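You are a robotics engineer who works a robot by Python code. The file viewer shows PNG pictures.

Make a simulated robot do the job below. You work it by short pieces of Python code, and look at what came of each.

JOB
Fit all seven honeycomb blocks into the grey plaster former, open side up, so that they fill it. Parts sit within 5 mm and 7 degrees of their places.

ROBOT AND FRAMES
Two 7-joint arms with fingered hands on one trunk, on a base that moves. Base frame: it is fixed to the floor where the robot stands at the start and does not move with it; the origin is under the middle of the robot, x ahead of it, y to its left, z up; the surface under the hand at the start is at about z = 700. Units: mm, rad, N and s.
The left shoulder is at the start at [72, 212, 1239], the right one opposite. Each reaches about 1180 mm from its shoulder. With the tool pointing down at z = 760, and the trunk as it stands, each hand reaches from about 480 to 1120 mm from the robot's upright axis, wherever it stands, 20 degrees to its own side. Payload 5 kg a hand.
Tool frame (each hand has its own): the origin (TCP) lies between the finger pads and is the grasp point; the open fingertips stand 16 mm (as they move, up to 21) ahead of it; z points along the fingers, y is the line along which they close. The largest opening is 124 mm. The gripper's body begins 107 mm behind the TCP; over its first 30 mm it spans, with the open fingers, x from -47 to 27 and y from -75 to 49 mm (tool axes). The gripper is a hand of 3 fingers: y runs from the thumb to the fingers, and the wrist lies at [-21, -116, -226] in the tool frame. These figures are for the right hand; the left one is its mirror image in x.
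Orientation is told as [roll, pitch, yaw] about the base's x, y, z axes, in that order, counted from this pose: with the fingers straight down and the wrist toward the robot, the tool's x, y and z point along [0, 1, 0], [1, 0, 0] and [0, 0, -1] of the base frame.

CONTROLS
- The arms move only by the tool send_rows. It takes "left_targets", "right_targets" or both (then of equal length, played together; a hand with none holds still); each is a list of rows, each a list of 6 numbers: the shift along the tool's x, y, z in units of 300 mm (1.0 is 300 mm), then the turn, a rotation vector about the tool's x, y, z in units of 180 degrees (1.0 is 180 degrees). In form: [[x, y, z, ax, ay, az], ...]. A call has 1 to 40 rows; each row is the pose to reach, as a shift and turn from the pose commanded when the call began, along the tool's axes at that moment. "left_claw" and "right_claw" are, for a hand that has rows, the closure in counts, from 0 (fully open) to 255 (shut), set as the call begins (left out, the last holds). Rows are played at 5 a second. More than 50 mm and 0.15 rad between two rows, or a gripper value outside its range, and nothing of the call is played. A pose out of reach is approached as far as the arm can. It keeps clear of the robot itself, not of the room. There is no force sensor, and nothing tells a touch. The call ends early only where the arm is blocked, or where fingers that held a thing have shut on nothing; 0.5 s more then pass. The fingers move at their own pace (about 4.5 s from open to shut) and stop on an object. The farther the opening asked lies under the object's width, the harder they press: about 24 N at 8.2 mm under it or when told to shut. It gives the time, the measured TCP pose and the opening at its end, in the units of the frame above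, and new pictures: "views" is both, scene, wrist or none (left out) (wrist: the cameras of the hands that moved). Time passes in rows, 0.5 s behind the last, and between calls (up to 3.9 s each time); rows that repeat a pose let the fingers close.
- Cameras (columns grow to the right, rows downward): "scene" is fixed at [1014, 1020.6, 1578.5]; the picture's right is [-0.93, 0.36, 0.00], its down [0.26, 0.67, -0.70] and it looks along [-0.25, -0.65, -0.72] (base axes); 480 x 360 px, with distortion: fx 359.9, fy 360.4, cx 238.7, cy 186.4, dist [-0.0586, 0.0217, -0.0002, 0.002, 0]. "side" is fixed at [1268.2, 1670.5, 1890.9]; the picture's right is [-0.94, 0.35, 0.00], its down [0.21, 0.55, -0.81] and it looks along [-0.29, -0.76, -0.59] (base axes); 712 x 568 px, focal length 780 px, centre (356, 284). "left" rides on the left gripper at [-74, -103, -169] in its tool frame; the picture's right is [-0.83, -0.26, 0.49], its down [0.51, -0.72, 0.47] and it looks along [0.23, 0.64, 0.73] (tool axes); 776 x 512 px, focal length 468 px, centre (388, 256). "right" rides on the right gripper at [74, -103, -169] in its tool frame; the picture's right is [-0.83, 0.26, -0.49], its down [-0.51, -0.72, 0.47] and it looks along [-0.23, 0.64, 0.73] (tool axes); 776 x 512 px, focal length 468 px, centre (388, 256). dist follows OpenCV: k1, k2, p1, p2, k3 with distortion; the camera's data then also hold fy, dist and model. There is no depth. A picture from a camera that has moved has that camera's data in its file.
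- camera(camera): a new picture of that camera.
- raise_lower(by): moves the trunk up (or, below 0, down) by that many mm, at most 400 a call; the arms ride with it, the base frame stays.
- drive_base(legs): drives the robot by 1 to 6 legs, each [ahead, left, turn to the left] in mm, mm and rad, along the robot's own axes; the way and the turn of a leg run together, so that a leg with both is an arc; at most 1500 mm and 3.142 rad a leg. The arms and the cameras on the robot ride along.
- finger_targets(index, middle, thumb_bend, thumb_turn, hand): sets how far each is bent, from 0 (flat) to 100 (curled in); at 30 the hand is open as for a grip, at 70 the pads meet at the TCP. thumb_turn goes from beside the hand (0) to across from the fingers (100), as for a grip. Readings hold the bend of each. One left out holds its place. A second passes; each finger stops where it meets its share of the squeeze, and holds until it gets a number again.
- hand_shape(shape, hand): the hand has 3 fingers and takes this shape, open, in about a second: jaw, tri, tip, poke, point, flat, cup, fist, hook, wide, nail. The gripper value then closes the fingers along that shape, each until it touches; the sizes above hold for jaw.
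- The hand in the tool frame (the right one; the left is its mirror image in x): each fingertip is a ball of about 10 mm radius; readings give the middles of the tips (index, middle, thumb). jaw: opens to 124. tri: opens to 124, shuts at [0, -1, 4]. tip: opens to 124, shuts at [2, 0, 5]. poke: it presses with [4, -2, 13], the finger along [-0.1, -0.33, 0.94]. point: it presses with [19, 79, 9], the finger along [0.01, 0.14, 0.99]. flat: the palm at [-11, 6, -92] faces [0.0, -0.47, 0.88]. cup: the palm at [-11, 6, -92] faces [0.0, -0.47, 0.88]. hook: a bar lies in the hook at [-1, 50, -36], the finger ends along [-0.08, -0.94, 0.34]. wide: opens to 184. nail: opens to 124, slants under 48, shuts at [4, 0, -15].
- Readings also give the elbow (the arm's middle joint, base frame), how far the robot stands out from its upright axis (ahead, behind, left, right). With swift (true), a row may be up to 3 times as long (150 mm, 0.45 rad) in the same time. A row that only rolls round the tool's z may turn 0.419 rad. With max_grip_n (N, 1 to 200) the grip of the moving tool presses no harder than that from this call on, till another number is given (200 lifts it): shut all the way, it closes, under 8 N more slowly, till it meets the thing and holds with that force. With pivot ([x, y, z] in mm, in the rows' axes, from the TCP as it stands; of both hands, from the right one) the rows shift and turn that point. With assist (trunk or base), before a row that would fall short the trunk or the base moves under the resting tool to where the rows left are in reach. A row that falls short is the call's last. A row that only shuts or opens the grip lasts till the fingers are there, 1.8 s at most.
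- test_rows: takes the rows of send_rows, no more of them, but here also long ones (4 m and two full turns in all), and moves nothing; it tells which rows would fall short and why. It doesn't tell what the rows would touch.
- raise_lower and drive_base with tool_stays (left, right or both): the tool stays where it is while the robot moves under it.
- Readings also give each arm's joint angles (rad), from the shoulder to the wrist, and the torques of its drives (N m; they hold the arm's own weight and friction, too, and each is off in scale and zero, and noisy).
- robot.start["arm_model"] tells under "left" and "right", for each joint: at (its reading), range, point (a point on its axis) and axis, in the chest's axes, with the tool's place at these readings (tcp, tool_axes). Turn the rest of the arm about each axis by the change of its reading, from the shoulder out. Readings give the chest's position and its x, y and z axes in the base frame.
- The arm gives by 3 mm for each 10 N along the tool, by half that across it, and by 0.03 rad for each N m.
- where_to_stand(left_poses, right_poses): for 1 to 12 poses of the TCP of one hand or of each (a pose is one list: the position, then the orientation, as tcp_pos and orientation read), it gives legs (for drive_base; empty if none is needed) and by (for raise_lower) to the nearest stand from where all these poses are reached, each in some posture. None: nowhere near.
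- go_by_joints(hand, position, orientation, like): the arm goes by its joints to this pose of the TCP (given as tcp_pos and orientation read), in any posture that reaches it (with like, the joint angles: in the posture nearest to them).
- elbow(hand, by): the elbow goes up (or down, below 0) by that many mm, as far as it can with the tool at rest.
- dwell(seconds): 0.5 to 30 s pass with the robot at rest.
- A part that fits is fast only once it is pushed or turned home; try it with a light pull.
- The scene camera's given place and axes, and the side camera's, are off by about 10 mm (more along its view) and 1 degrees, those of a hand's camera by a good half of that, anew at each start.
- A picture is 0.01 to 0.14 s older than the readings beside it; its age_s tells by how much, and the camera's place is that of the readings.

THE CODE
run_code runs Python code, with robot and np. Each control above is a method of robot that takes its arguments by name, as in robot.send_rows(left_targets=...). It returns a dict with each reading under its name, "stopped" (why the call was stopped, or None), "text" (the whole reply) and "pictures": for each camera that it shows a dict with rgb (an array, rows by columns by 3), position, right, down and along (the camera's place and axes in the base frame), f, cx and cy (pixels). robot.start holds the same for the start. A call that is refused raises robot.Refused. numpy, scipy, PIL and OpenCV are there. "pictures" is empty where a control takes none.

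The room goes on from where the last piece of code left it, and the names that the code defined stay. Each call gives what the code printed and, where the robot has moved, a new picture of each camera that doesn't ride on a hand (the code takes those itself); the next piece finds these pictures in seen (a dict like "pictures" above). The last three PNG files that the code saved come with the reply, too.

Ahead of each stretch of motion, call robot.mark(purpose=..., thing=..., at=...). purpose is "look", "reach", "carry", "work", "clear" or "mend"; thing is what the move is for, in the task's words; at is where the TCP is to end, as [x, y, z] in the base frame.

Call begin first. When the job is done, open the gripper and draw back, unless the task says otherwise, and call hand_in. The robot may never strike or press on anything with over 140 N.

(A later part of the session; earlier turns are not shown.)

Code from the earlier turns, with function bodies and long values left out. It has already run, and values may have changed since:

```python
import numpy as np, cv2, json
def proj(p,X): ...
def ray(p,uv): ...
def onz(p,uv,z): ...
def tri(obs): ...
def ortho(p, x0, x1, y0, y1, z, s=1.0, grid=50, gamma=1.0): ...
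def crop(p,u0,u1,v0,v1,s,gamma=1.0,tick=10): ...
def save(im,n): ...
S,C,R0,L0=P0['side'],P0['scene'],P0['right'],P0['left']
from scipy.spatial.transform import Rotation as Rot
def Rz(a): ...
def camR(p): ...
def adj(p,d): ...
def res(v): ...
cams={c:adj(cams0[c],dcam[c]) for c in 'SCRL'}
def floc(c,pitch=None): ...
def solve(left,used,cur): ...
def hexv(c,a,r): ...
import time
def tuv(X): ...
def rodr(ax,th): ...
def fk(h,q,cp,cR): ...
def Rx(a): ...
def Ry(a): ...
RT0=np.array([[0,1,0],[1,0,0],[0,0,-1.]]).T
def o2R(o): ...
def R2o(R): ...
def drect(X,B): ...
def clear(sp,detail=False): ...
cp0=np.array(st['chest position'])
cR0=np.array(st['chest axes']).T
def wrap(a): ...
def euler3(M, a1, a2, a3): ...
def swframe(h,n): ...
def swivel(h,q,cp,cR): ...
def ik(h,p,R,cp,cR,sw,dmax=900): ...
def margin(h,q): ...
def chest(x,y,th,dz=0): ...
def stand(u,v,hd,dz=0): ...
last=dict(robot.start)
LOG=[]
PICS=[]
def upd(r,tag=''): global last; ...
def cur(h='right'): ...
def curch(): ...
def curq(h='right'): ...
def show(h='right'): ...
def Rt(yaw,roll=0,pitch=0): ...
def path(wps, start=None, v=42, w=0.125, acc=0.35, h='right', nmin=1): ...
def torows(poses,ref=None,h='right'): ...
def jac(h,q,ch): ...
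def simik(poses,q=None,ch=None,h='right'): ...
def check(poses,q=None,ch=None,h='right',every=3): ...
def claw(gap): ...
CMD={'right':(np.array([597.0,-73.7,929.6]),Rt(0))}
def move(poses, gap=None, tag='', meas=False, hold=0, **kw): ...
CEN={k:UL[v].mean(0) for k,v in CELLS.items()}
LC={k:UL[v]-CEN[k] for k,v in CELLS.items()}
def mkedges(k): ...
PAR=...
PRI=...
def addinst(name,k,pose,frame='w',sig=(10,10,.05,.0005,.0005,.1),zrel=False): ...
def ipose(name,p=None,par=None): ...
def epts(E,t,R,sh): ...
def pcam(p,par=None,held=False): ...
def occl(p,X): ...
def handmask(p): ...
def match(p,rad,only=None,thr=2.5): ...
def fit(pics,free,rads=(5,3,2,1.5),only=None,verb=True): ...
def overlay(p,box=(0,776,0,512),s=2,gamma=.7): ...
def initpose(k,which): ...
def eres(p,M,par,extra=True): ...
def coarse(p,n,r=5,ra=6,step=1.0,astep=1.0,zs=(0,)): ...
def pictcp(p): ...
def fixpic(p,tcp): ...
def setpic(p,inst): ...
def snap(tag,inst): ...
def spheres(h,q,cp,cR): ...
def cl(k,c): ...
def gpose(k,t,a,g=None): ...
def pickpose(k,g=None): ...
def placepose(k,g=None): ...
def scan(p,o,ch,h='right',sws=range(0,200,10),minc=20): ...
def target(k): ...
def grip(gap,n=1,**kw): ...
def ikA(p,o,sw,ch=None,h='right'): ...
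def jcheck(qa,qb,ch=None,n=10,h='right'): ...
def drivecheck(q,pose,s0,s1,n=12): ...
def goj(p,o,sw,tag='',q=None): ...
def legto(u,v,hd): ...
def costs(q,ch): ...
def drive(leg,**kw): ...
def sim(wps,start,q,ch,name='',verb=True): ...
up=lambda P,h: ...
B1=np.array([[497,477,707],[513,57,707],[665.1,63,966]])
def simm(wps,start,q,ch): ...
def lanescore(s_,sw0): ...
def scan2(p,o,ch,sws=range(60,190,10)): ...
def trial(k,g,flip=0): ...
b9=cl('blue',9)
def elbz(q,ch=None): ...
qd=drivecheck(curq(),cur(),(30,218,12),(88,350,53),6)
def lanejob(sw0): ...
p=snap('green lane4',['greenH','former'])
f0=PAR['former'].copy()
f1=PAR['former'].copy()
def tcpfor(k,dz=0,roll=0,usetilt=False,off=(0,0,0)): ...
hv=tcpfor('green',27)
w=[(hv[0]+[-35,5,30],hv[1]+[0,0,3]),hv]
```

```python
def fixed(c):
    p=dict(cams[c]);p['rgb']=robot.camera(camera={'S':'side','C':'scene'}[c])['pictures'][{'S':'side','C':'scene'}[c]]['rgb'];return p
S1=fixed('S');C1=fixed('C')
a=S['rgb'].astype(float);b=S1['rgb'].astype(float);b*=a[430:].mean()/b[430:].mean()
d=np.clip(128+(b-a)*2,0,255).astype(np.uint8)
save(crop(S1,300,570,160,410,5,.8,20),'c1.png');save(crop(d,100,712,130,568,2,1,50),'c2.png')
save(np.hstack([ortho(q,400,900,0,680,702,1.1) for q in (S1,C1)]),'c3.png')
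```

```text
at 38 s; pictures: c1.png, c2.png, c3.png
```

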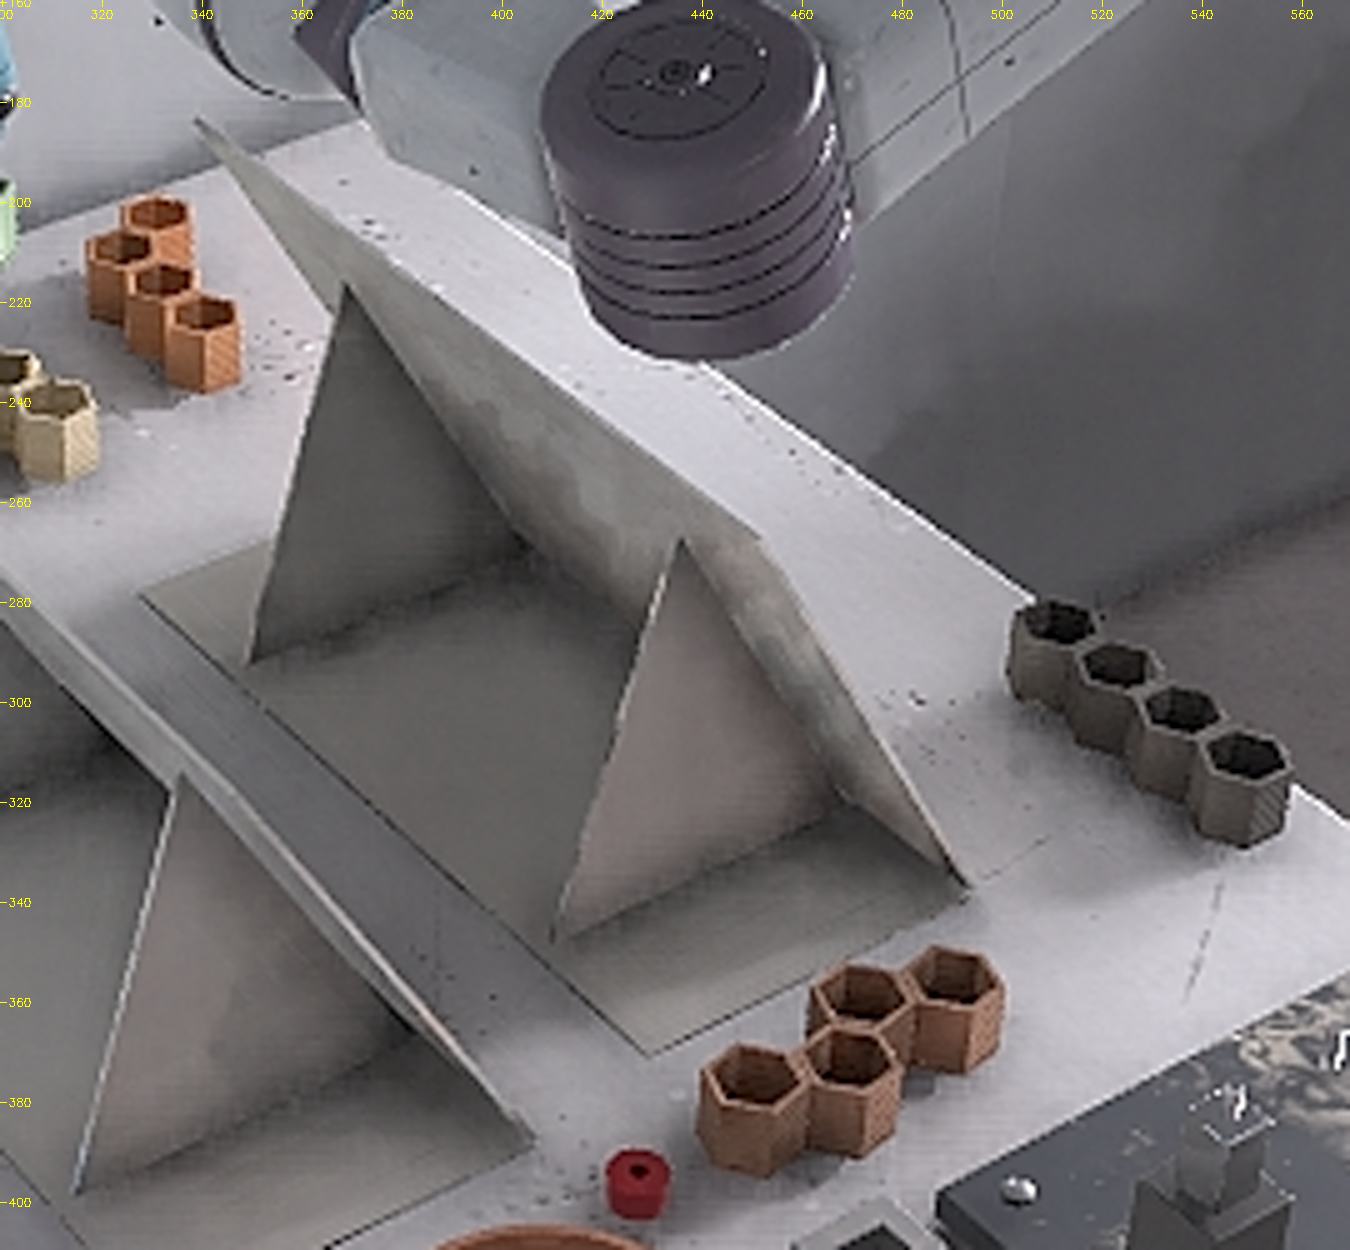

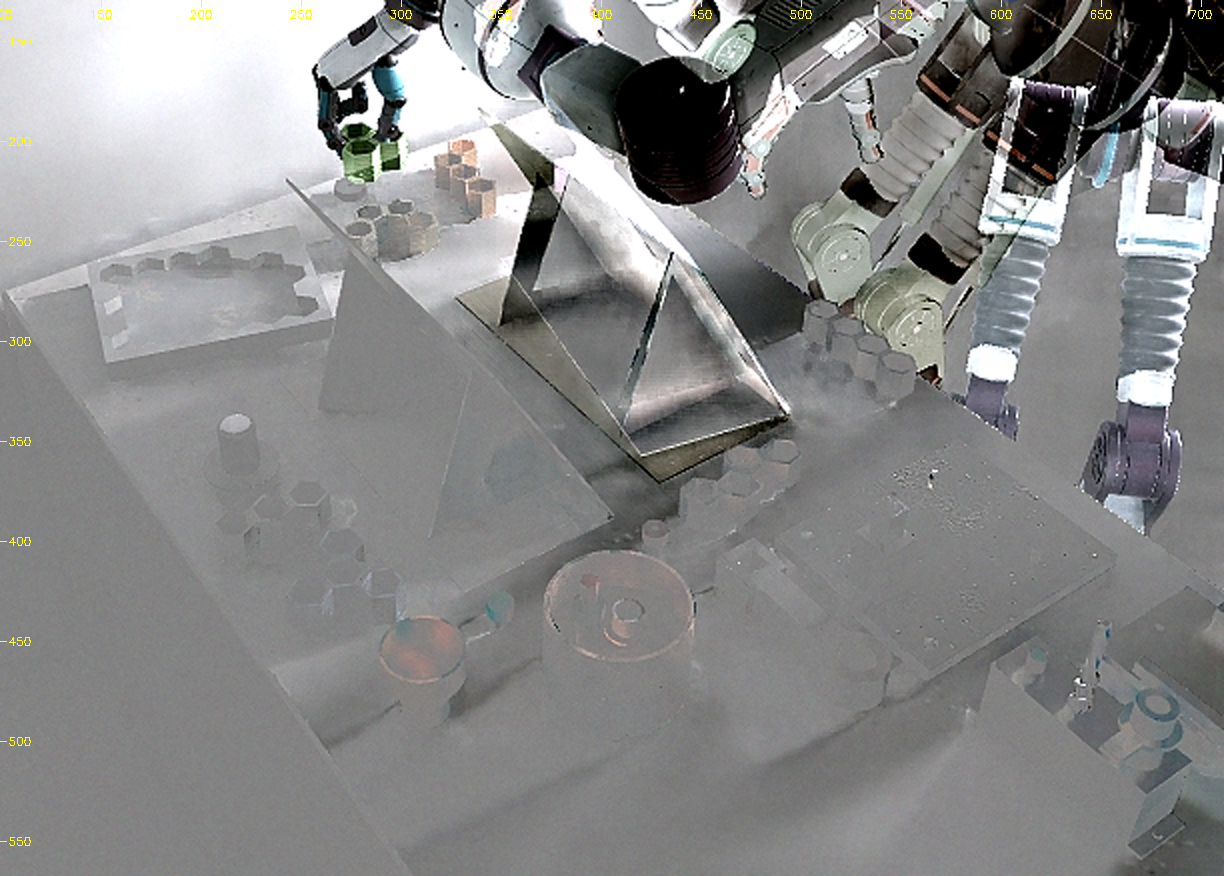

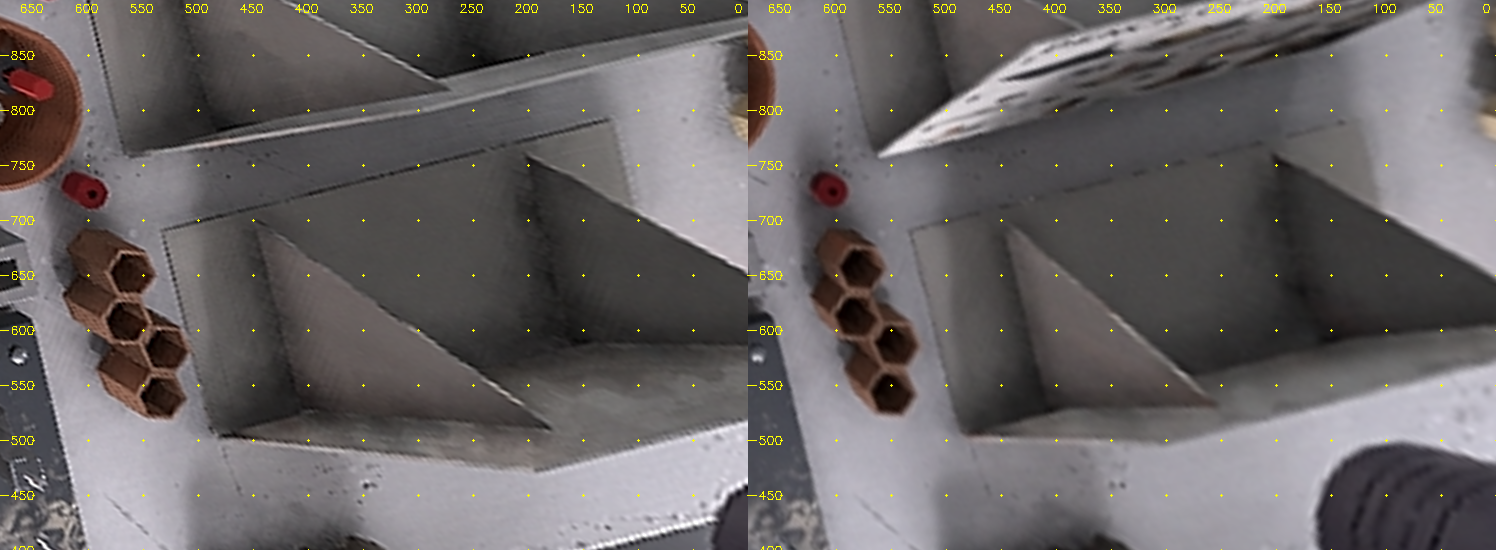

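```python
B1o=B1.copy()
old=np.array([onz(cams['S'],uv,702)[:2] for uv in[(350.5,259),(420.5,357.2)]]);new=np.array([onz(cams['S'],uv,702)[:2] for uv in[(327.2,278.5),(429.6,371)]])
def rigid(A,B):
    a=A-A.mean(0);b=B-B.mean(0);th=np.arctan2((a[:,0]*b[:,1]-a[:,1]*b[:,0]).sum(),(a*b).sum());R=Rz(th);return R,np.r_[B.mean(0),0]-R@np.r_[A.mean(0),0],th
Rb,tb,thb=rigid(old,new);B1=B1o@Rb.T+tb;print(old,new,np.degrees(thb),B1,Rb@[601,270,700]+tb-[601,270,700]);print(onz(cams['S'],(339,183.5),966),onz(cams['S'],(451.5,267),966),last['right_elbow'])
def scan3(p,o,ch,sws=range(-180,181,10)):
    s='';best=(-999,'x',0)
    for sw in sws:
        if sw in(-90,0,90): s+='|'
        q=ikA(p,o,sw,ch)
        if q is None or margin('right',q)<.1 or q[3]<.55: s+=' ';continue
        c=clear(spheres('right',q,*ch));g=margin('right',q)>.28 and q[1]>.28
        s+=('#' if g else 'o') if c[0]>35 else ('+' if g else ':') if c[0]>15 else '-' if c[0]>0 else '.'
        if c[0]>best[0]: best=c
    return f'[{s}] {best[0]:.0f}{best[1][:4]}#{best[2]}'.ljust(56)
def trial(k,g=None,flip=0,chs=None):
    t=ipose(k+'0')[0];a=PAR[k+'0'][5]+np.radians(flip)
    for nm,(p,o) in(('pick',gpose(k,t,a,g)),('place',placepose(k,g))): print(f'{k:7}{nm:6}{np.degrees(wrap(np.radians(o[2]))):5.0f} r{o[0]:4.0f}',''.join(scan3(p,o,c) for c in chs))
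chs=[curch(),stand(145,200,80)]
for k in('green','orange','cream'): trial(k,chs=chs)
B1n=B1.copy();B1=B1o
trial('white',(np.array([0.,0]),-60,-12),0,chs);trial('white',(np.array([0.,0]),-60,0),0,chs);trial('blue',((b9+cl('blue',8))/2,0,12),120,chs);trial('blue',((b9+cl('blue',8))/2,0,-12),0,chs)
trial('brown',(np.zeros(2),-60,-12),0,chs);trial('brown',(np.zeros(2),-60,0),180,chs);trial('dark',(np.array([0.,0]),0,15),0,chs);trial('dark',(np.array([0.,0]),90,0),180,chs)
B1=B1n
```

```text
[[706.058  65.152]
 [689.658 484.667]] [[791.781 126.254]
 [689.266 533.164]] 11.90178864639061 [[502.305 486.031 707.   ]
 [604.579  78.36  707.   ]
 [752.172 115.599 966.   ]] [45.76 34.93  0.  ]
[750.891 115.455 966.   ] [649.466 520.331 966.   ] [649.2, 436.8, 1087.5]
green  pick      7 r   0 [    oo#oo|o-      o|ooooooooo|ooo    oo ] 87tabl#6     [       o |         |         |          ] 87tabl#6     
green  place   -32 r   0 [#   oo###|#+.......|....-++##|#### #####] 67b2#9       [# #######|#+.......|...-+####|##o ######] 67b2#9       
orange pick    -79 r   0 [  oo###+-|.....-+:o|ooo######|#ooo####o ] 40wall#5     [  o##o+- |    ...::|:oooooooo|ooo       ] 40wall#5     
orange place    -5 r   0 [##o ooo##|#+-......|....-++##|#######  #] 52b2#9       [########+|++.......|..-+#####|##o ####o#] 52b2#9       
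cream  pick     55 r   0 [++:++++++|....    :|::+++++++|++::   :++] 32wall#0     [    ::+: |         | ::::::::|:--       ] 32wall#0     
cream  place   -62 r   0 [  :: ++++|+-.......|........-|-++ ++++  ] 20b2#9       [+:: +++++|+-.......|......--+|+:::++++++] 20b2#9       
white  pick    -49 r -12 [         |         |         |          ] -999x#0      [##o   -..|.........|.........|...-+:+###] 41tamp#6     
white  place   -62 r -12 [         |         |         |          ] -999x#0      [##o    ..|.........|.......+#|####o   o#] 40wall#5     
white  pick    -49 r   0 [      ...|.........|.........|....-- -- ] 13b2#12      [++:   -..|.........|.........|...-++++++] 33tamp#6     
white  place   -62 r   0 [         |         |         |          ] -999x#0      [###  o:-.|.........|......-+#|###o ooo##] 36wall#5     
blue   pick     79 r  12 [         |         |         |          ] -999x#0      [##:: -...|.........|.........|....   :+#] 36b2#13      
blue   place    -2 r  12 [#oo  oo##|#+-......|......+##|#####  o##] 54b2#9       [#######o:|:+-......|....-####|##o #oooo#] 54b2#9       
blue   pick    -41 r -12 [      :::|::::---..|.........|....--    ] 31b2#12      [oo    o##|oo:::-...|.........|...--::+#o] 41funn#8     
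blue   place    -2 r -12 [--- -----|--.......|.......--|----------] 9b2#9        [- -------|--.......|.....----|--- ------] 9b2#9        
brown  pick     54 r -12 [         |        :|:::::::--|--: :::   ] 25b1#1       [         |        :|:::-.....|...-::::  ] 25b1#1       
brown  place   -62 r -12 [         |         |         |          ] -999x#0      [++:    -.|.........|........-|--++++: ++] 34b2#13      
brown  pick   -126 r   0 [         |         |         |.-+o o    ] 46b1#5       [     ooo |         |        .|-##o###o  ] 46b1#5       
brown  place   -62 r   0 [         |         |         |          ] -999x#0      [# o  :-..|.........|.......-#|###o o####] 53b2#12      
dark   pick    -76 r  15 [         |         |         |          ] -999x#0      [         |         |         |          ] -999x#0      
dark   place    -2 r  15 [   ooo###|#+.......|.......-+|#####oo#  ] 36b2#9       [#########|#+.......|....-+###|##o o# ###] 36b2#9       
dark   pick   -166 r   0 [         |         |      ooo|::o ooo   ] 74b1#13      [         |         |         |          ] -999x#0      
dark   place    88 r   0 [         |         |         |          ] -999x#0      [oo###ooo:|:-       | .....+##|###o    oo] 84b2#4
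at 38 s; pictures: none, as the robot has not moved
```

```python
q13=np.array([l for t,l in LOG if l['t']==13.0][0]['right_joint angles']);q148=np.array([l for t,l in LOG if l['t']==14.8][0]['right_joint angles'])
for sw in (30,35,40,50,60):
    qb=ikA([840,-48,905],[0,0,-8],sw,(cp0,cR0));f=(q148[3]-q13[3])/(qb[3]-q13[3]);qq=q13+f*(qb-q13);print(sw,(qq-q148).round(3),fk('right',qq,cp0,cR0)[0].round(0))
p0,R_=cur();o0=np.degrees(R2o(R_))
print([(sw,round(clear(spheres('right',ikA(p0,o0,sw),*curch()))[0])) for sw in range(-80,50,10)])
hv=tcpfor('green',70);print(hv,scan3(*hv,curch()))
for sw in(-105,-115): qb=ikA(*hv,sw);print(qb);jcheck(curq(),qb,n=6)
def lanejob(sw0):
    ch=curch();st_=(hv[0],o2R(np.radians(hv[1])));q=ikA(*hv,sw0,ch);print('==',sw0)
    g=placepose('green');st_,q=sim([g],st_,q,ch,'green place')
    a=pickpose('orange');st_,q=sim([up(g,50),([880,-70,830],[0,0,-55]),up(a,55),a],st_,q,ch,'orange pick')
    g=placepose('orange');st_,q=sim([up(a,60),([880,-60,840],[0,0,-45]),up(g,60),g],st_,q,ch,'orange place')
    a=pickpose('cream');st_,q=sim([up(g,55),up(a,65),a],st_,q,ch,'cream pick')
    g=placepose('cream');st_,q=sim([up(a,60),([940,-30,840],[0,0,-20]),up(g,70),g],st_,q,ch,'cream place')
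for s_ in (-100,-110,-120,-130): lanejob(s_)
```

```text
30 [-0.017 -0.02   0.037  0.    -0.039  0.    -0.028] [680. -41. 828.]
35 [-0.003 -0.     0.01   0.    -0.015  0.005 -0.002] [678. -35. 827.]
40 [ 0.013  0.018 -0.018  0.     0.009  0.012  0.022] [676. -29. 828.]
50 [ 0.049  0.052 -0.078  0.     0.055  0.029  0.071] [673. -14. 830.]
60 [ 0.091  0.079 -0.143  0.     0.099  0.052  0.116] [671.   4. 833.]
[(-80, 60), (-70, 20), (-60, -12), (-50, -13), (-40, -10), (-30, -3), (-20, 8), (-10, 21), (0, 36), (10, 54), (20, 73), (30, 77), (40, 77)]
(array([1079.308,  -18.119,  813.375]), array([  0.   ,   0.   , -34.512])) [o oo#####|##+......|....++###|##o######o] 70b2#9       
[ 1.927  0.774  2.001  1.09  -1.327 -0.631 -0.532]
  0.00 [876.  13. 884.] [-0.  0. -9.] sw -76 {'b1': (49, 19)}
  0.17 [899.   1. 857.] [  1.   4. -15.] sw -80 {'b1': (48, 14)}
  0.33 [925.  -9. 834.] [  1.   6. -21.] sw -85 {'b1': (50, 13)}
  0.50 [955. -15. 817.] [  0.   7. -26.] sw -90 {'b1': (57, 13)}
  0.67 [991. -19. 807.] [ -1.   6. -29.] sw -95 {'b1': (69, 13)}
  0.83 [1032.  -20.  805.] [ -1.   4. -32.] sw -100 {'b1': (86, 14), 'b2': (74, 9), 'wall': (87, 5)}
  1.00 [1079.  -18.  813.] [  0.   0. -35.] sw -105 {'b2': (70, 9), 'wall': (80, 5)}
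[ 2.038  0.813  2.073  1.09  -1.448 -0.538 -0.563]
  0.00 [876.  13. 884.] [-0.  0. -9.] sw -76 {'b1': (49, 19)}
  0.17 [895.  -1. 854.] [  1.   4. -16.] sw -82 {'b1': (50, 14)}
  0.33 [918. -11. 828.] [  1.   7. -22.] sw -88 {'b1': (52, 13)}
  0.50 [947. -17. 809.] [ -0.   9. -27.] sw -95 {'b1': (60, 13)}
  0.67 [983. -19. 799.] [ -1.   8. -30.] sw -101 {'b1': (74, 13)}
  0.83 [1028.  -20.  800.] [ -1.   5. -33.] sw -108 {'b2': (74, 9), 'wall': (88, 5)}
  1.00 [1079.  -18.  813.] [  0.   0. -35.] sw -115 {'b2': (70, 9), 'wall': (80, 5)}
== -100
green place   n=3 sw -101..-100->-101 j2 0.76..0.78 j4min 1.01 marg j3:0.48 dq 0.06 {'b1': (57, 14, 'r2')} [ 1.76  0.78  2.09  1.01 -1.2  -0.62 -0.59] 
orange pick   n=14 sw -103..-101->-103 j2 0.62..0.78 j4min 1.03 marg j3:0.38 dq 0.15 {'wall': (40, 5, 'r11'), 'b1': (13, 13, 'r13')} [ 1.86  0.72  2.19  1.83 -0.9  -0.55 -0.6 ] 
orange place  n=16 sw -103..-95->-95 j2 0.61..0.82 j4min 0.86 marg j3:0.42 dq 0.15 {'b1': (24, 13, 'r0'), 'wall': (40, 5, 'r0'), 'b2': (52, 9, 'r14')} [ 1.67  0.82  2.06  0.86 -0.93 -0.83 -1.04] 
cream pick    n=13 sw -96..-88->-90 j2 0.80..0.89 j4min 0.90 marg j6:0.21 dq 0.19 {'b2': (52, 9, 'r0'), 'b1': (-6, 15, 'r12'), 'wall': (32, 0, 'r10')} [ 1.57  0.89  2.16  1.24 -0.86 -1.72 -2.3 ] 
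cream place   n=21 sw -104..-88->-99 j2 0.54..0.88 j4min 1.27 marg j6:0.21 dq 0.31 {'b1': (5, 15, 'r0'), 'wall': (32, 0, 'r0'), 'b2': (16, 9, 'r19')} [ 1.81  0.56  2.02  1.3  -1.56 -0.57  0.16] 
== -110
green place   n=3 sw -111..-110->-111 j2 0.80..0.83 j4min 1.01 marg j3:0.39 dq 0.06 {} [ 1.87  0.83  2.18  1.01 -1.32 -0.53 -0.64] 
orange pick   n=14 sw -112..-110->-110 j2 0.67..0.82 j4min 1.03 marg j3:0.37 dq 0.15 {'wall': (40, 5, 'r11'), 'b1': (23, 13, 'r13')} [ 1.97  0.77  2.2   1.83 -0.85 -0.47 -0.74] 
orange place  n=16 sw -111..-105->-105 j2 0.64..0.86 j4min 0.86 marg j3:0.41 dq 0.15 {'b1': (36, 13, 'r0'), 'wall': (40, 5, 'r0'), 'b2': (52, 9, 'r14')} [ 1.76  0.86  2.15  0.86 -1.04 -0.77 -1.1 ] 
cream pick    n=13 sw -106..-100->-103 j2 0.83..0.96 j4min 0.90 marg j6:0.32 dq 0.20 {'b2': (52, 9, 'r0'), 'wall': (32, 0, 'r10'), 'b1': (25, 15, 'r12')} [ 1.73  0.96  2.21  1.24 -1.05 -1.61 -2.38] 
cream place   n=21 sw -114..-100->-106 j2 0.57..0.95 j4min 1.27 marg j6:0.32 dq 0.37 {'b1': (36, 15, 'r0'), 'wall': (32, 0, 'r0'), 'b2': (16, 9, 'r19')} [ 1.89  0.59  2.08  1.3  -1.67 -0.49  0.17] 
== -120
green place   n=3 sw -122..-121->-122 j2 0.85..0.88 j4min 1.01 marg j3:0.30 dq 0.07 {} [ 1.98  0.88  2.27  1.01 -1.45 -0.43 -0.68] 
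orange pick   n=14 sw -124..-116->-116 j2 0.72..0.87 j4min 1.03 marg j3:0.34 dq 0.15 {'wall': (40, 5, 'r11'), 'b1': (33, 13, 'r13')} [ 2.07  0.82  2.2   1.83 -0.79 -0.41 -0.88] 
orange place  n=16 sw -118..-114->-114 j2 0.68..0.90 j4min 0.86 marg j3:0.33 dq 0.15 {'b1': (46, 13, 'r0'), 'wall': (40, 5, 'r0'), 'b2': (52, 9, 'r14')} [ 1.85  0.9   2.23  0.86 -1.16 -0.71 -1.15] 
cream pick    n=13 sw -117..-112->-115 j2 0.87..1.03 j4min 0.90 marg j3:0.32 dq 0.21 {'b2': (52, 9, 'r0'), 'wall': (32, 0, 'r10'), 'b1': (54, 14, 'r12')} [ 1.92  1.03  2.24  1.24 -1.22 -1.49 -2.44] 
cream place   n=21 sw -127..-111->-112 j2 0.60..1.02 j4min 1.27 marg j3:0.38 dq 0.43 {'wall': (32, 0, 'r0'), 'b2': (16, 9, 'r19')} [ 1.95  0.62  2.13  1.3  -1.77 -0.42  0.19] 
== -130
green place   n=3 sw -134..-131->-134 j2 0.90..0.95 j4min 1.01 marg j3:0.21 dq 0.08 {} [ 2.09  0.95  2.36  1.01 -1.62 -0.33 -0.69] 
orange pick   n=14 sw -138..-122->-122 j2 0.76..0.94 j4min 1.03 marg j3:0.26 dq 0.15 {'wall': (40, 5, 'r11'), 'b1': (41, 13, 'r13')} [ 2.15  0.86  2.2   1.83 -0.7  -0.36 -1.03] 
orange place  n=16 sw -125..-122->-125 j2 0.72..0.94 j4min 0.86 marg j3:0.24 dq 0.15 {'b1': (56, 13, 'r0'), 'wall': (40, 5, 'r0'), 'b2': (52, 9, 'r14')} [ 1.94  0.94  2.33  0.86 -1.29 -0.63 -1.19] 
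cream pick    n=13 sw -129..-124->-129 j2 0.91..1.11 j4min 0.89 marg j3:0.28 dq 0.22 {'b2': (52, 9, 'r0'), 'wall': (32, 0, 'r10')} [ 2.13  1.11  2.25  1.24 -1.4  -1.35 -2.47] 
cream place   n=21 sw -141..-115->-115 j2 0.62..1.09 j4min 1.27 marg j3:0.38 dq 0.54 {'wall': (32, 0, 'r0'), 'b2': (16, 9, 'r19')} [ 1.99  0.64  2.16  1.3  -1.83 -0.38  0.21]
at 38 s; pictures: none, as the robot has not moved
```

```python
robot.mark(purpose='carry',thing='green honeycomb block',at=tcpfor('green')[0].tolist())
hv=tcpfor('green',80);qb=ikA(*hv,-120);jcheck(curq(),qb,n=6)
goj(*hv,-120)
p=snap('green hov',['greenH','former']);PRI['n_green hov']=(np.zeros(6),np.array([2,2,2,.003,.003,.003]))
fit([p],['n_green hov'],only=['former'],rads=(7,5,3,2,1.5));fit([p],['greenH'],only=['greenH'],rads=(4,3,2,1.5));save(overlay(p),'w.png')
```

```text
0.00 [876.  13. 884.] [-0.  0. -9.] sw -76 {'b1': (49, 19)}
  0.17 [893.  -2. 854.] [  1.   5. -17.] sw -83 {'b1': (52, 13)}
  0.33 [915. -11. 829.] [  1.   8. -23.] sw -90 {'b1': (56, 13)}
  0.50 [944. -16. 812.] [ -0.   9. -27.] sw -97 {'b1': (66, 13)}
  0.67 [980. -19. 803.] [ -1.   8. -31.] sw -105 {'b1': (82, 13)}
  0.83 [1026.  -19.  807.] [ -1.   5. -33.] sw -112 {'b2': (75, 9), 'wall': (88, 5)}
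  1.00 [1079.  -18.  823.] [  0.   0. -35.] sw -120 {'b2': (73, 9), 'wall': (80, 5)}
asked q [ 2.113  0.83   2.088  1.101 -1.521 -0.5   -0.571]
t 40.1 stopped None tcp [1080.1, -19.0, 823.4] ori [ -0.06   0.11 -34.43] gap 27.6 [[1.7, 22.1, 4.8], [-11.9, -3.3, -69.4], [1.0, -23.9, 3.5]] [61.0, 100.0, 60.0, 100.0]
  q [ 2.047  0.808  2.053  1.094 -1.454 -0.553 -0.555] sw -114.5 clear {'b2': (73, 9), 'wall': (80, 5)} chest [  36.7  407.5 1248.2] base [2.8, 367.4, 0.939] tq [23.86, 0.48, -11.75, -4.2, 0.57, 1.11, 0.29]
  green hov {'former': (65, 0.1)}
   n_green hov [-1.72 -0.89  0.28  0.05 -0.02  0.07] +- [0.62 0.72 0.24 0.11 0.1  0.09]
  green hov {'greenH': (33, 0.19)}
   greenH [-12.47   2.17  12.22   0.94   0.39  32.13] +- [0.15 0.14 0.36 0.23 0.2  0.2 ]
at 40 s; pictures: scene, side, w.png
```

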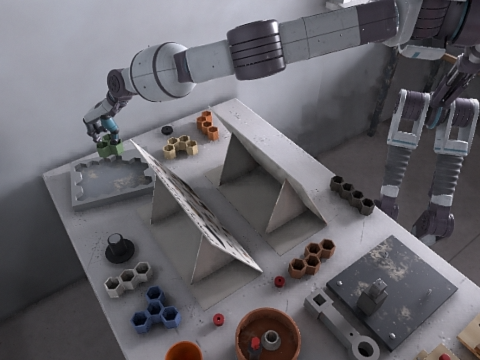

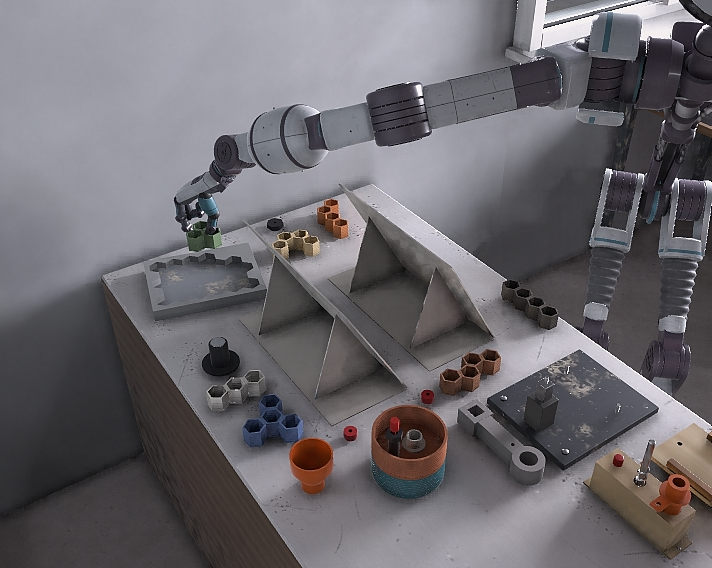

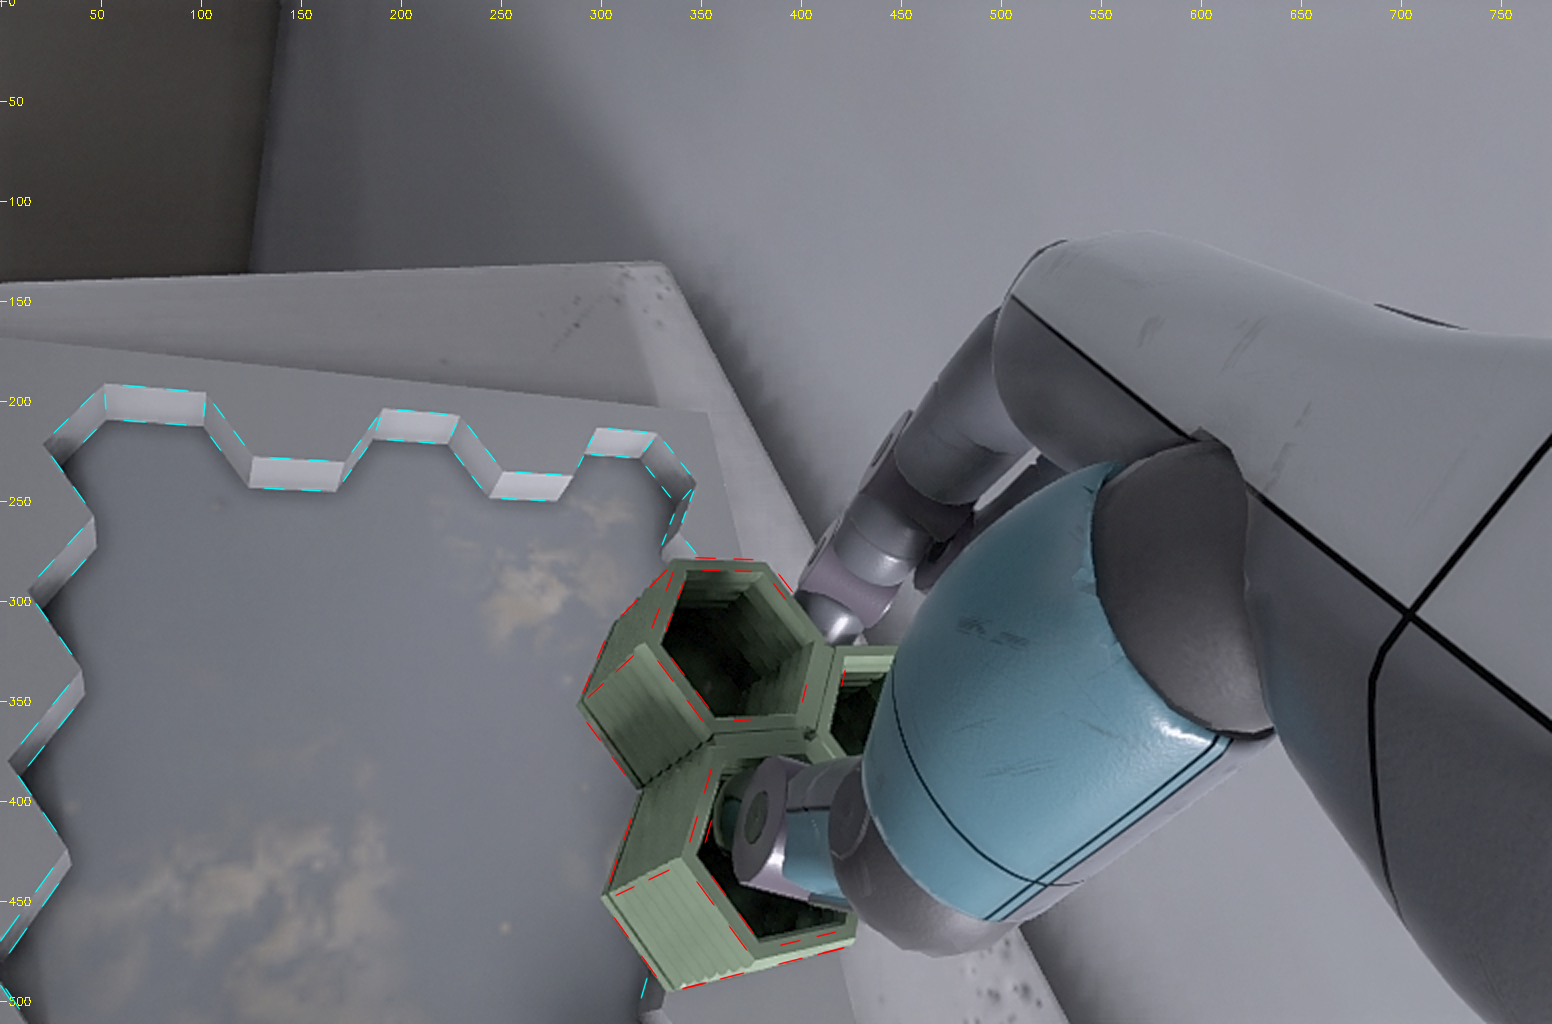

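```python
def avgpic(n=4,cam='right'):
    ps=[robot.camera(camera=cam)['pictures'][cam] for i in range(n)];p=ps[0];p['rgb']=np.mean([q['rgb'] for q in ps],0).round().astype(np.uint8);return p
PICS[-1]['rgb']=avgpic()['rgb'];[PICS[-1].pop(k,None) for k in('sm','st')]
def snap(tag,inst):
    p=avgpic();p['tag']=tag;fixpic(p,cur());p['tips']=np.array(last['right_fingertips']);PICS.append(p);setpic(p,inst);PRI['n_'+tag]=(np.zeros(6),np.array([.7,.7,.7,.0015,.0015,.0015]));return p
PAR['intr']=np.zeros(2);PRI['intr']=(np.zeros(2),np.array([.01,.02]))
def pcam(p,par=None,held=False):
    par=par or PAR;d=par['cam']
    if not held and 'n_'+p['tag'] in par: d=d+par['n_'+p['tag']]
    q=adj(p,d);q['f']=p['f']*(1+par['intr'][0]);q['fy']=q['f'];q['dist']=np.array([par['intr'][1],0,0,0,0]);return q
PT={p['tag']:p for p in PICS};print(list(PT))
use=[PT[t] for t in['start','over green','at green','green up','green lane','green lane2','green lane3','green lane4','green hov']]
for t in('green lane','green lane2'): PT[t]['inst'].append('cream0')
for p in use:
    p['skip']=['greenH'];PRI['n_'+p['tag']]=(np.zeros(6),np.array([.7,.7,.7,.0015,.0015,.0015]))
t0=time.time()
fit(use,['cam','intr','zb','shape','green0','cream0','orange0','former']+['n_'+p['tag'] for p in use],rads=(2.5,1.5));print(time.time()-t0,PAR['intr'])
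for p in use: p['skip']=[]
PAR['greenH']=np.array([-11.45,1.6,9.9,.008,.006,np.radians(32.6)])
save(np.hstack([overlay(PT[t],(280,450,270,505),4.5) for t in('green shut2','green hov')]),'w.png')
```

```text
['start', 'over green', 'at green', 'green shut', 'green up', 'green down', 'green shut2', 'green lane', 'green lane2', 'green lane3', 'green lane4', 'green hov']
  start {'green0': (38, 0.33), 'cream0': (109, 0.21), 'orange0': (104, 0.22), 'former': (93, 0.08)}
  over green {'green0': (63, 0.27), 'cream0': (103, 0.23), 'orange0': (19, 0.12), 'former': (31, 0.12)}
  at green {'green0': (41, 0.31), 'cream0': (98, 0.27), 'orange0': (13, 0.33)}
  green up {'cream0': (103, 0.25), 'orange0': (18, 0.37), 'former': (51, 0.1)}
  green lane {'former': (79, 0.09), 'cream0': (80, 0.17)}
  green lane2 {'former': (92, 0.08), 'cream0': (72, 0.17)}
  green lane3 {'former': (110, 0.07)}
  green lane4 {'former': (108, 0.05)}
  green hov {'former': (64, 0.12)}
   cam [-2.14 -0.3  -8.71  0.48  0.24  0.12] +- [0.42 0.49 2.31 0.08 0.07 0.09]
   intr [ 0.   -0.01] +- [0. 0.]
   zb [742.37] +- [1.42]
   shape [42.13 19.72 16.83 20.99 39.27 18.04] +- [0.08 0.05 0.04 0.06 0.15 0.1 ]
   green0 [541.81 -50.32  -0.     0.01   0.01  36.9 ] +- [1.5  0.67 0.05 0.03 0.03 0.15]
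   cream0 [833.43 -27.78  -0.     0.     0.02 114.9 ] +- [1.3  0.87 0.05 0.03 0.03 0.12]
   orange0 [ 696.21 -117.39    0.01    0.      0.01  -76.14] +- [1.29 0.68 0.05 0.03 0.03 0.15]
   former [1097.29   42.29  732.45   -0.02   -0.02   -1.6 ] +- [1.22 1.31 1.39 0.03 0.03 0.12]
   n_start [-0.73  0.41 -0.39  0.07 -0.02  0.08] +- [0.44 0.36 0.43 0.04 0.05 0.04]
   n_over green [ 0.24 -0.22 -0.91  0.01  0.08  0.02] +- [0.4  0.39 0.38 0.05 0.05 0.05]
   n_at green [ 0.15 -0.41  1.52 -0.04  0.02 -0.  ] +- [0.4  0.41 0.38 0.06 0.06 0.06]
   n_green up [-0.24  0.28 -0.27 -0.02 -0.04 -0.01] +- [0.42 0.4  0.56 0.05 0.05 0.06]
   n_green lane [-0.03  0.68  0.1  -0.02  0.01 -0.07] +- [0.39 0.35 0.5  0.05 0.05 0.05]
   n_green lane2 [ 0.33 -0.19  0.74 -0.05 -0.01 -0.03] +- [0.38 0.38 0.42 0.05 0.05 0.05]
   n_green lane3 [-0.12 -0.4  -0.39  0.04 -0.04 -0.04] +- [0.48 0.45 0.43 0.05 0.06 0.05]
   n_green lane4 [ 0.61 -0.17 -0.34  0.03  0.04  0.01] +- [0.48 0.46 0.44 0.05 0.06 0.05]
   n_green hov [-0.22  0.28  0.09 -0.03 -0.05  0.04] +- [0.56 0.56 0.5  0.07 0.07 0.06]
13.298757791519165 [ 0.002 -0.007]
at 40 s; pictures: w.png
```

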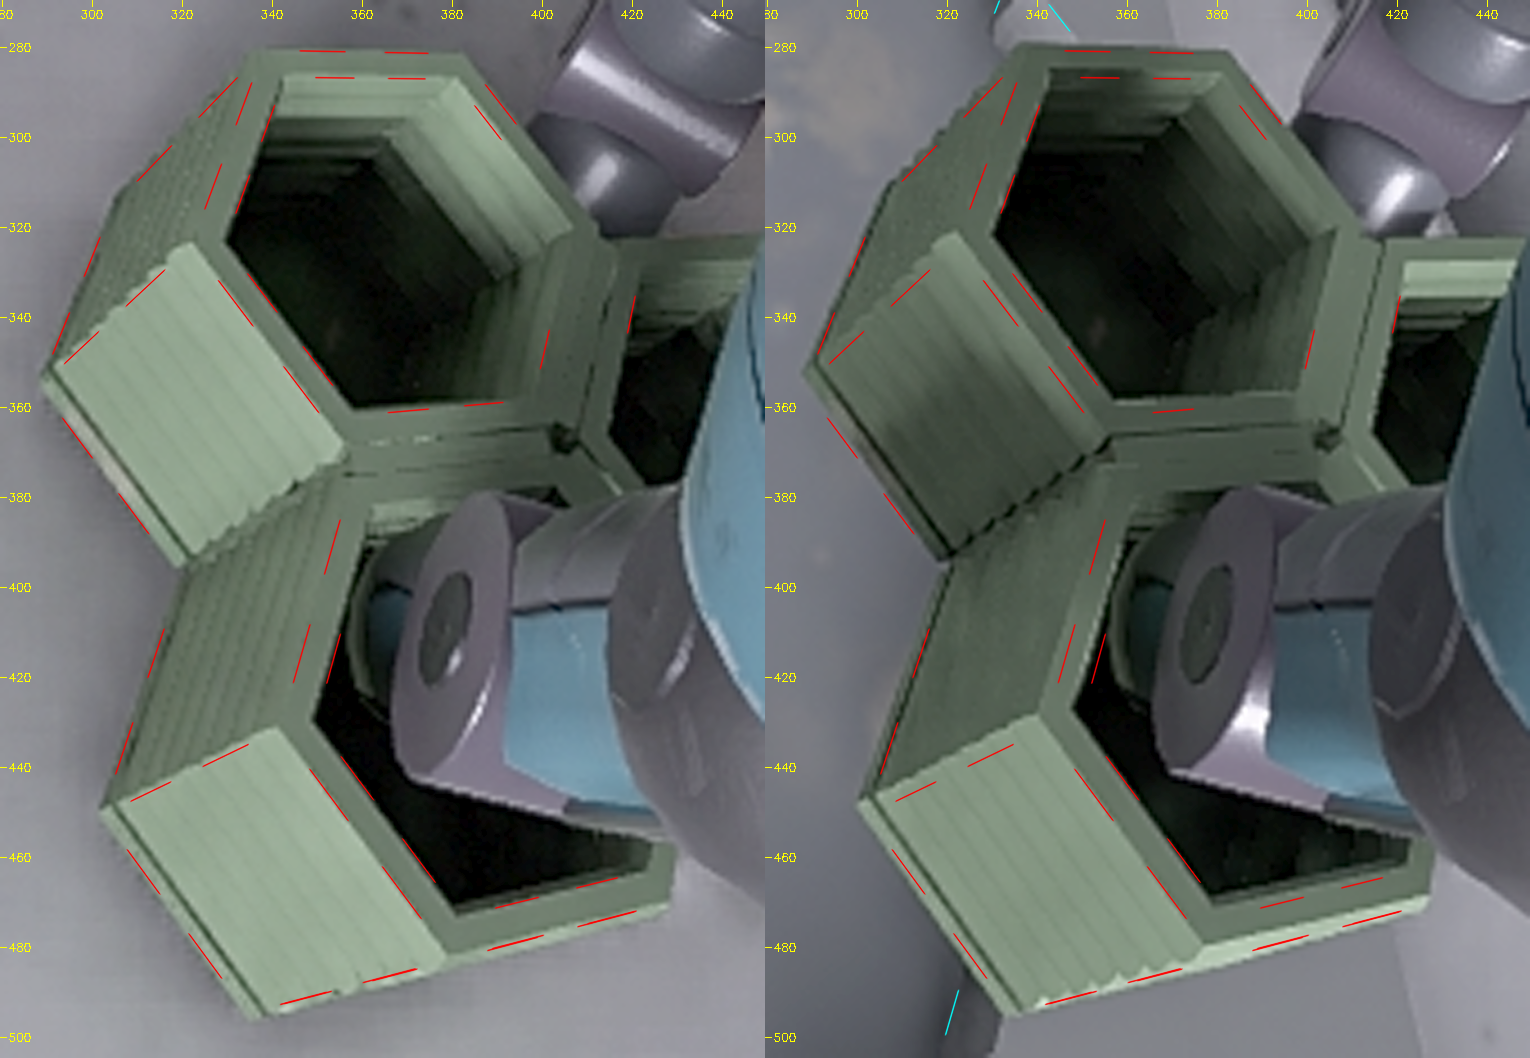

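```python
PAR['shape']=np.r_[PAR['shape'][:6],20.0,20.2];PRI['shape']=(np.r_[PRI['shape'][0][:6],20,20.2],np.r_[PRI['shape'][1][:6],.5,.5])
def epts(E,t,R,sh):
    kd=E[:,0].astype(int);r=np.array([sh[1],sh[2],sh[6],sh[7],sh[3],sh[3],sh[3]])[kd][:,None];h=np.where(kd<4,sh[4],sh[5])
    a=np.c_[sh[0]*E[:,1:3]+r*E[:,3:5],h*E[:,5]];b=np.c_[sh[0]*E[:,1:3]+r*E[:,6:8],h*E[:,8]]
    return a@R.T+t,b@R.T+t
for p in use: p['skip']=['greenH']
fit(use,['cam','intr','zb','shape','green0','cream0','orange0','former']+['n_'+p['tag'] for p in use],rads=(2.5,2,1.5))
for p in use: p['skip']=[]
for t in('green shut2','green lane','green lane3','green lane4','green hov'):
    PAR['greenH']=np.array([-11.45,1.6,9.9,.0,.0,np.radians(32.6)]);PRI['greenH']=(PAR['greenH'].copy(),np.array([3,3,.6,.015,.015,.1]));coarse(PT[t],'greenH',1.5,2,.25,.5);fit([PT[t]],['greenH'],only=['greenH'],rads=(2.5,2,1.5))
def target(k):
    t,R=ipose('former');return t+R@np.r_[(CEN[k]-CEN['former'])*PAR['shape'][0],0]+[0,0,PAR['shape'][4]-PAR['shape'][5]],PAR['former'][5]
def heldworld(k,p):
    a=pcam(p);b=pcam(p,held=True);Rd=camR(a)@camR(b).T;t,R=ipose(k+'H',p);return a['position']+Rd@(t-b['position']),Rd@R
def report(k,p):
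    t,R=heldworld(k,p);tt,a=target(k);h=PAR['shape'][4];yaw=np.arctan2(R[1,0],R[0,0])
    C_=np.c_[LC[k]*PAR['shape'][0],-h*np.ones(len(LC[k]))];D=C_@R.T+t-(C_@Rz(a).T+tt)
    print(k,'top off',(t-tt).round(2),'foot off',D.mean(0).round(2),'yaw off %.2f'%np.degrees(wrap(yaw-a)),'lean',np.degrees(R[:2,2]).round(2),'\n  feet',D.round(1).tolist(),'\n  cmd-meas',(CMD['right'][0]-cur()[0]).round(2),np.degrees(Rot.from_matrix(CMD['right'][1]@cur()[1].T).as_rotvec()).round(2))
    return D
def aim(k,p,dz,off=(0,0,0),level=0.0):
    # commanded pose that brings the held block's foot to its place + off, dz above the floor
    t,R=heldworld(k,p);tt,a=target(k);h=PAR['shape'][4];foot=t-h*R[:,2];want=tt+[off[0],off[1],dz-h]
    rv=Rot.from_matrix(Rz(a+np.radians(off[2]))@R.T).as_rotvec()*[level,level,1];dR=Rot.from_rotvec(rv).as_matrix()
    tp=p['tcp'][0];cp_,cR_=CMD['right'];return cp_+(want+dR@(tp-foot)-tp),dR@cR_
def line(goal,n,lead=1.0,start=None):
    p0,R0_=start or CMD['right'];rv=Rot.from_matrix(goal[1]@R0_.T).as_rotvec();out=[]
    for i in range(1,n+1):
        f=np.sin(i/n*np.pi/2)**1.3;g=min(1,f/lead);out.append((p0+(goal[0]-p0)*[g,g,f],Rot.from_rotvec(rv*g).as_matrix()@R0_))
    return out
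def look(k,tag,others=(),box=(0,776,0,512),s=2):
    p=snap(tag,[k+'H','former']+list(others));PRI['n_'+tag]=(np.zeros(6),np.array([1,1,1,.0012,.0012,.0012]))
    fit([p],['n_'+tag],only=['former'],rads=(6,4,2.5,1.5));coarse(p,k+'H',1.5,2,.25,.5);fit([p],[k+'H'],only=[k+'H'],rads=(2.5,2,1.5));report(k,p);save(overlay(p,box,s),'w.png');return p
p=PT['green hov'];report('green',p)
ps=line(aim('green',p,26,(1.5,2.6,0)),4,.6);check(ps,every=9);move(ps)
p=look('green','green hov2')
```

```text
start {'green0': (38, 0.17), 'cream0': (111, 0.11), 'orange0': (104, 0.15), 'former': (93, 0.08)}
  over green {'green0': (64, 0.17), 'cream0': (103, 0.17), 'orange0': (19, 0.09), 'former': (31, 0.07)}
  at green {'green0': (43, 0.23), 'cream0': (98, 0.23), 'orange0': (13, 0.09)}
  green up {'cream0': (106, 0.16), 'orange0': (19, 0.19), 'former': (51, 0.09)}
  green lane {'former': (78, 0.09), 'cream0': (80, 0.11)}
  green lane2 {'former': (92, 0.07), 'cream0': (73, 0.08)}
  green lane3 {'former': (110, 0.06)}
  green lane4 {'former': (108, 0.05)}
  green hov {'former': (64, 0.07)}
   cam [-1.84 -0.54 -7.88  0.43  0.18  0.19] +- [0.41 0.49 2.3  0.08 0.07 0.09]
   intr [-0. -0.] +- [0. 0.]
   zb [742.18] +- [1.42]
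   shape [42.11 19.57 16.85 20.98 38.41 18.04 20.26 20.45] +- [0.08 0.05 0.04 0.06 0.16 0.1  0.06 0.1 ]
   green0 [541.89 -50.25  -0.    -0.     0.    36.86] +- [1.5  0.67 0.05 0.03 0.03 0.14]
   cream0 [833.51 -27.78  -0.01   0.     0.01 114.78] +- [1.29 0.86 0.05 0.03 0.03 0.12]
   orange0 [ 696.09 -117.47    0.01   -0.      0.    -76.24] +- [1.28 0.68 0.05 0.03 0.03 0.15]
   former [1097.3    42.14  732.34    0.     -0.01   -1.65] +- [1.21 1.3  1.39 0.03 0.03 0.12]
   n_start [-0.55  0.19 -0.43  0.04 -0.02  0.08] +- [0.44 0.35 0.42 0.04 0.05 0.04]
   n_over green [ 0.27 -0.04 -0.78  0.05  0.05  0.05] +- [0.4  0.38 0.36 0.05 0.05 0.05]
   n_at green [ 0.15 -0.45  1.15 -0.03 -0.04  0.03] +- [0.4  0.4  0.36 0.05 0.06 0.05]
   n_green up [-0.36  0.37 -0.61 -0.01 -0.04 -0.01] +- [0.42 0.39 0.53 0.05 0.05 0.05]
   n_green lane [-0.1   0.65  0.37 -0.    0.02 -0.08] +- [0.38 0.35 0.49 0.05 0.05 0.05]
   n_green lane2 [ 0.35 -0.18  0.9  -0.05 -0.01 -0.04] +- [0.37 0.37 0.4  0.05 0.05 0.05]
   n_green lane3 [-0.14 -0.48 -0.14  0.02 -0.01 -0.05] +- [0.48 0.45 0.43 0.05 0.06 0.05]
   n_green lane4 [ 0.59 -0.23 -0.02  0.02  0.07 -0.  ] +- [0.48 0.46 0.44 0.05 0.06 0.05]
   n_green hov [-0.14  0.45 -0.29 -0.05 -0.01  0.04] +- [0.56 0.56 0.49 0.07 0.07 0.06]
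  coarse greenH 50 3.63 [0.25 0.   0.  ] 0.0
  green shut2 {'greenH': (38, 0.06)}
   greenH [-11.41   1.9   10.53  -0.2    0.09  32.21] +- [0.12 0.11 0.27 0.18 0.16 0.14]
  coarse greenH 50 3.58 [0. 0. 0.] -0.5
  green lane {'greenH': (38, 0.06)}
   greenH [-11.41   1.8   10.39  -0.27  -0.1   32.37] +- [0.12 0.1  0.26 0.18 0.16 0.14]
  coarse greenH 48 3.42 [0.25 0.25 0.  ] -1.5
  green lane3 {'greenH': (36, 0.1)}
   greenH [-11.25   2.1   10.34  -0.02   0.23  31.4 ] +- [0.12 0.12 0.27 0.21 0.17 0.15]
  coarse greenH 50 3.26 [ 0.25 -0.25  0.  ] 0.5
  green lane4 {'greenH': (39, 0.15)}
   greenH [-11.4    1.55  10.64  -0.43   0.31  32.83] +- [0.12 0.11 0.29 0.19 0.17 0.14]
  coarse greenH 48 3.56 [0.5  0.25 0.  ] -1.0
  green hov {'greenH': (39, 0.16)}
   greenH [-11.11   2.16  10.41  -0.05   0.58  31.21] +- [0.12 0.12 0.27 0.21 0.17 0.15]
green top off [ 3.35  0.68 80.98] foot off [ 2.91  0.9  80.98] yaw off -1.61 lean [ 0.66 -0.34] 
  feet [[3.3, 1.5, 81.3], [3.2, 0.3, 80.8], [2.2, 0.9, 80.8]] 
  cmd-meas [-0.79  0.88 -0.02] [-0.02 -0.13 -0.08]
   1 [1078.  -16.  788.] q [ 2.    0.83  2.13  1.07 -1.41 -0.52 -0.63] sw -116 {'b2': (64, 9), 'wall': (83, 5)} 
   3 [1078.  -16.  768.] q [ 1.96  0.84  2.17  1.04 -1.4  -0.5  -0.62] sw -116 {'b1': (88, 14), 'b2': (65, 9), 'wall': (83, 5)} 
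t 41.3 stopped None tcp [1077.6, -16.3, 767.8] ori [ -0.06   0.06 -33.17] gap 27.6 [[1.7, 22.1, 4.8], [-11.9, -3.3, -69.4], [1.0, -23.9, 3.5]] [61.0, 100.0, 60.0, 100.0]
  q [ 1.953  0.836  2.166  1.035 -1.407 -0.503 -0.604] sw -115.5 clear {'b1': (88, 14), 'b2': (65, 9), 'wall': (83, 5)} chest [  36.9  407.6 1248. ] base [2.8, 367.4, 0.939] tq [23.77, 3.46, -10.55, -3.73, 0.51, 1.08, 0.24]
  green hov2 {'former': (71, 0.07)}
   n_green hov2 [ 0.16 -0.52 -0.55  0.03 -0.01  0.01] +- [0.29 0.28 0.16 0.05 0.05 0.04]
  coarse greenH 50 3.52 [0. 0. 0.] 0.5
  green hov2 {'greenH': (39, 0.12)}
   greenH [-11.12   2.2   10.48  -0.1    0.61  31.18] +- [0.12 0.12 0.28 0.2  0.17 0.15]
green top off [ 1.6   3.11 26.32] foot off [ 1.18  3.27 26.32] yaw off -0.33 lean [ 0.61 -0.23] 
  feet [[1.3, 3.4, 26.6], [1.2, 3.1, 26.1], [1.0, 3.3, 26.2]] 
  cmd-meas [0.54 0.13 0.6 ] [ 0.02 -0.08  0.28]
at 41 s; pictures: scene, side, w.png
```

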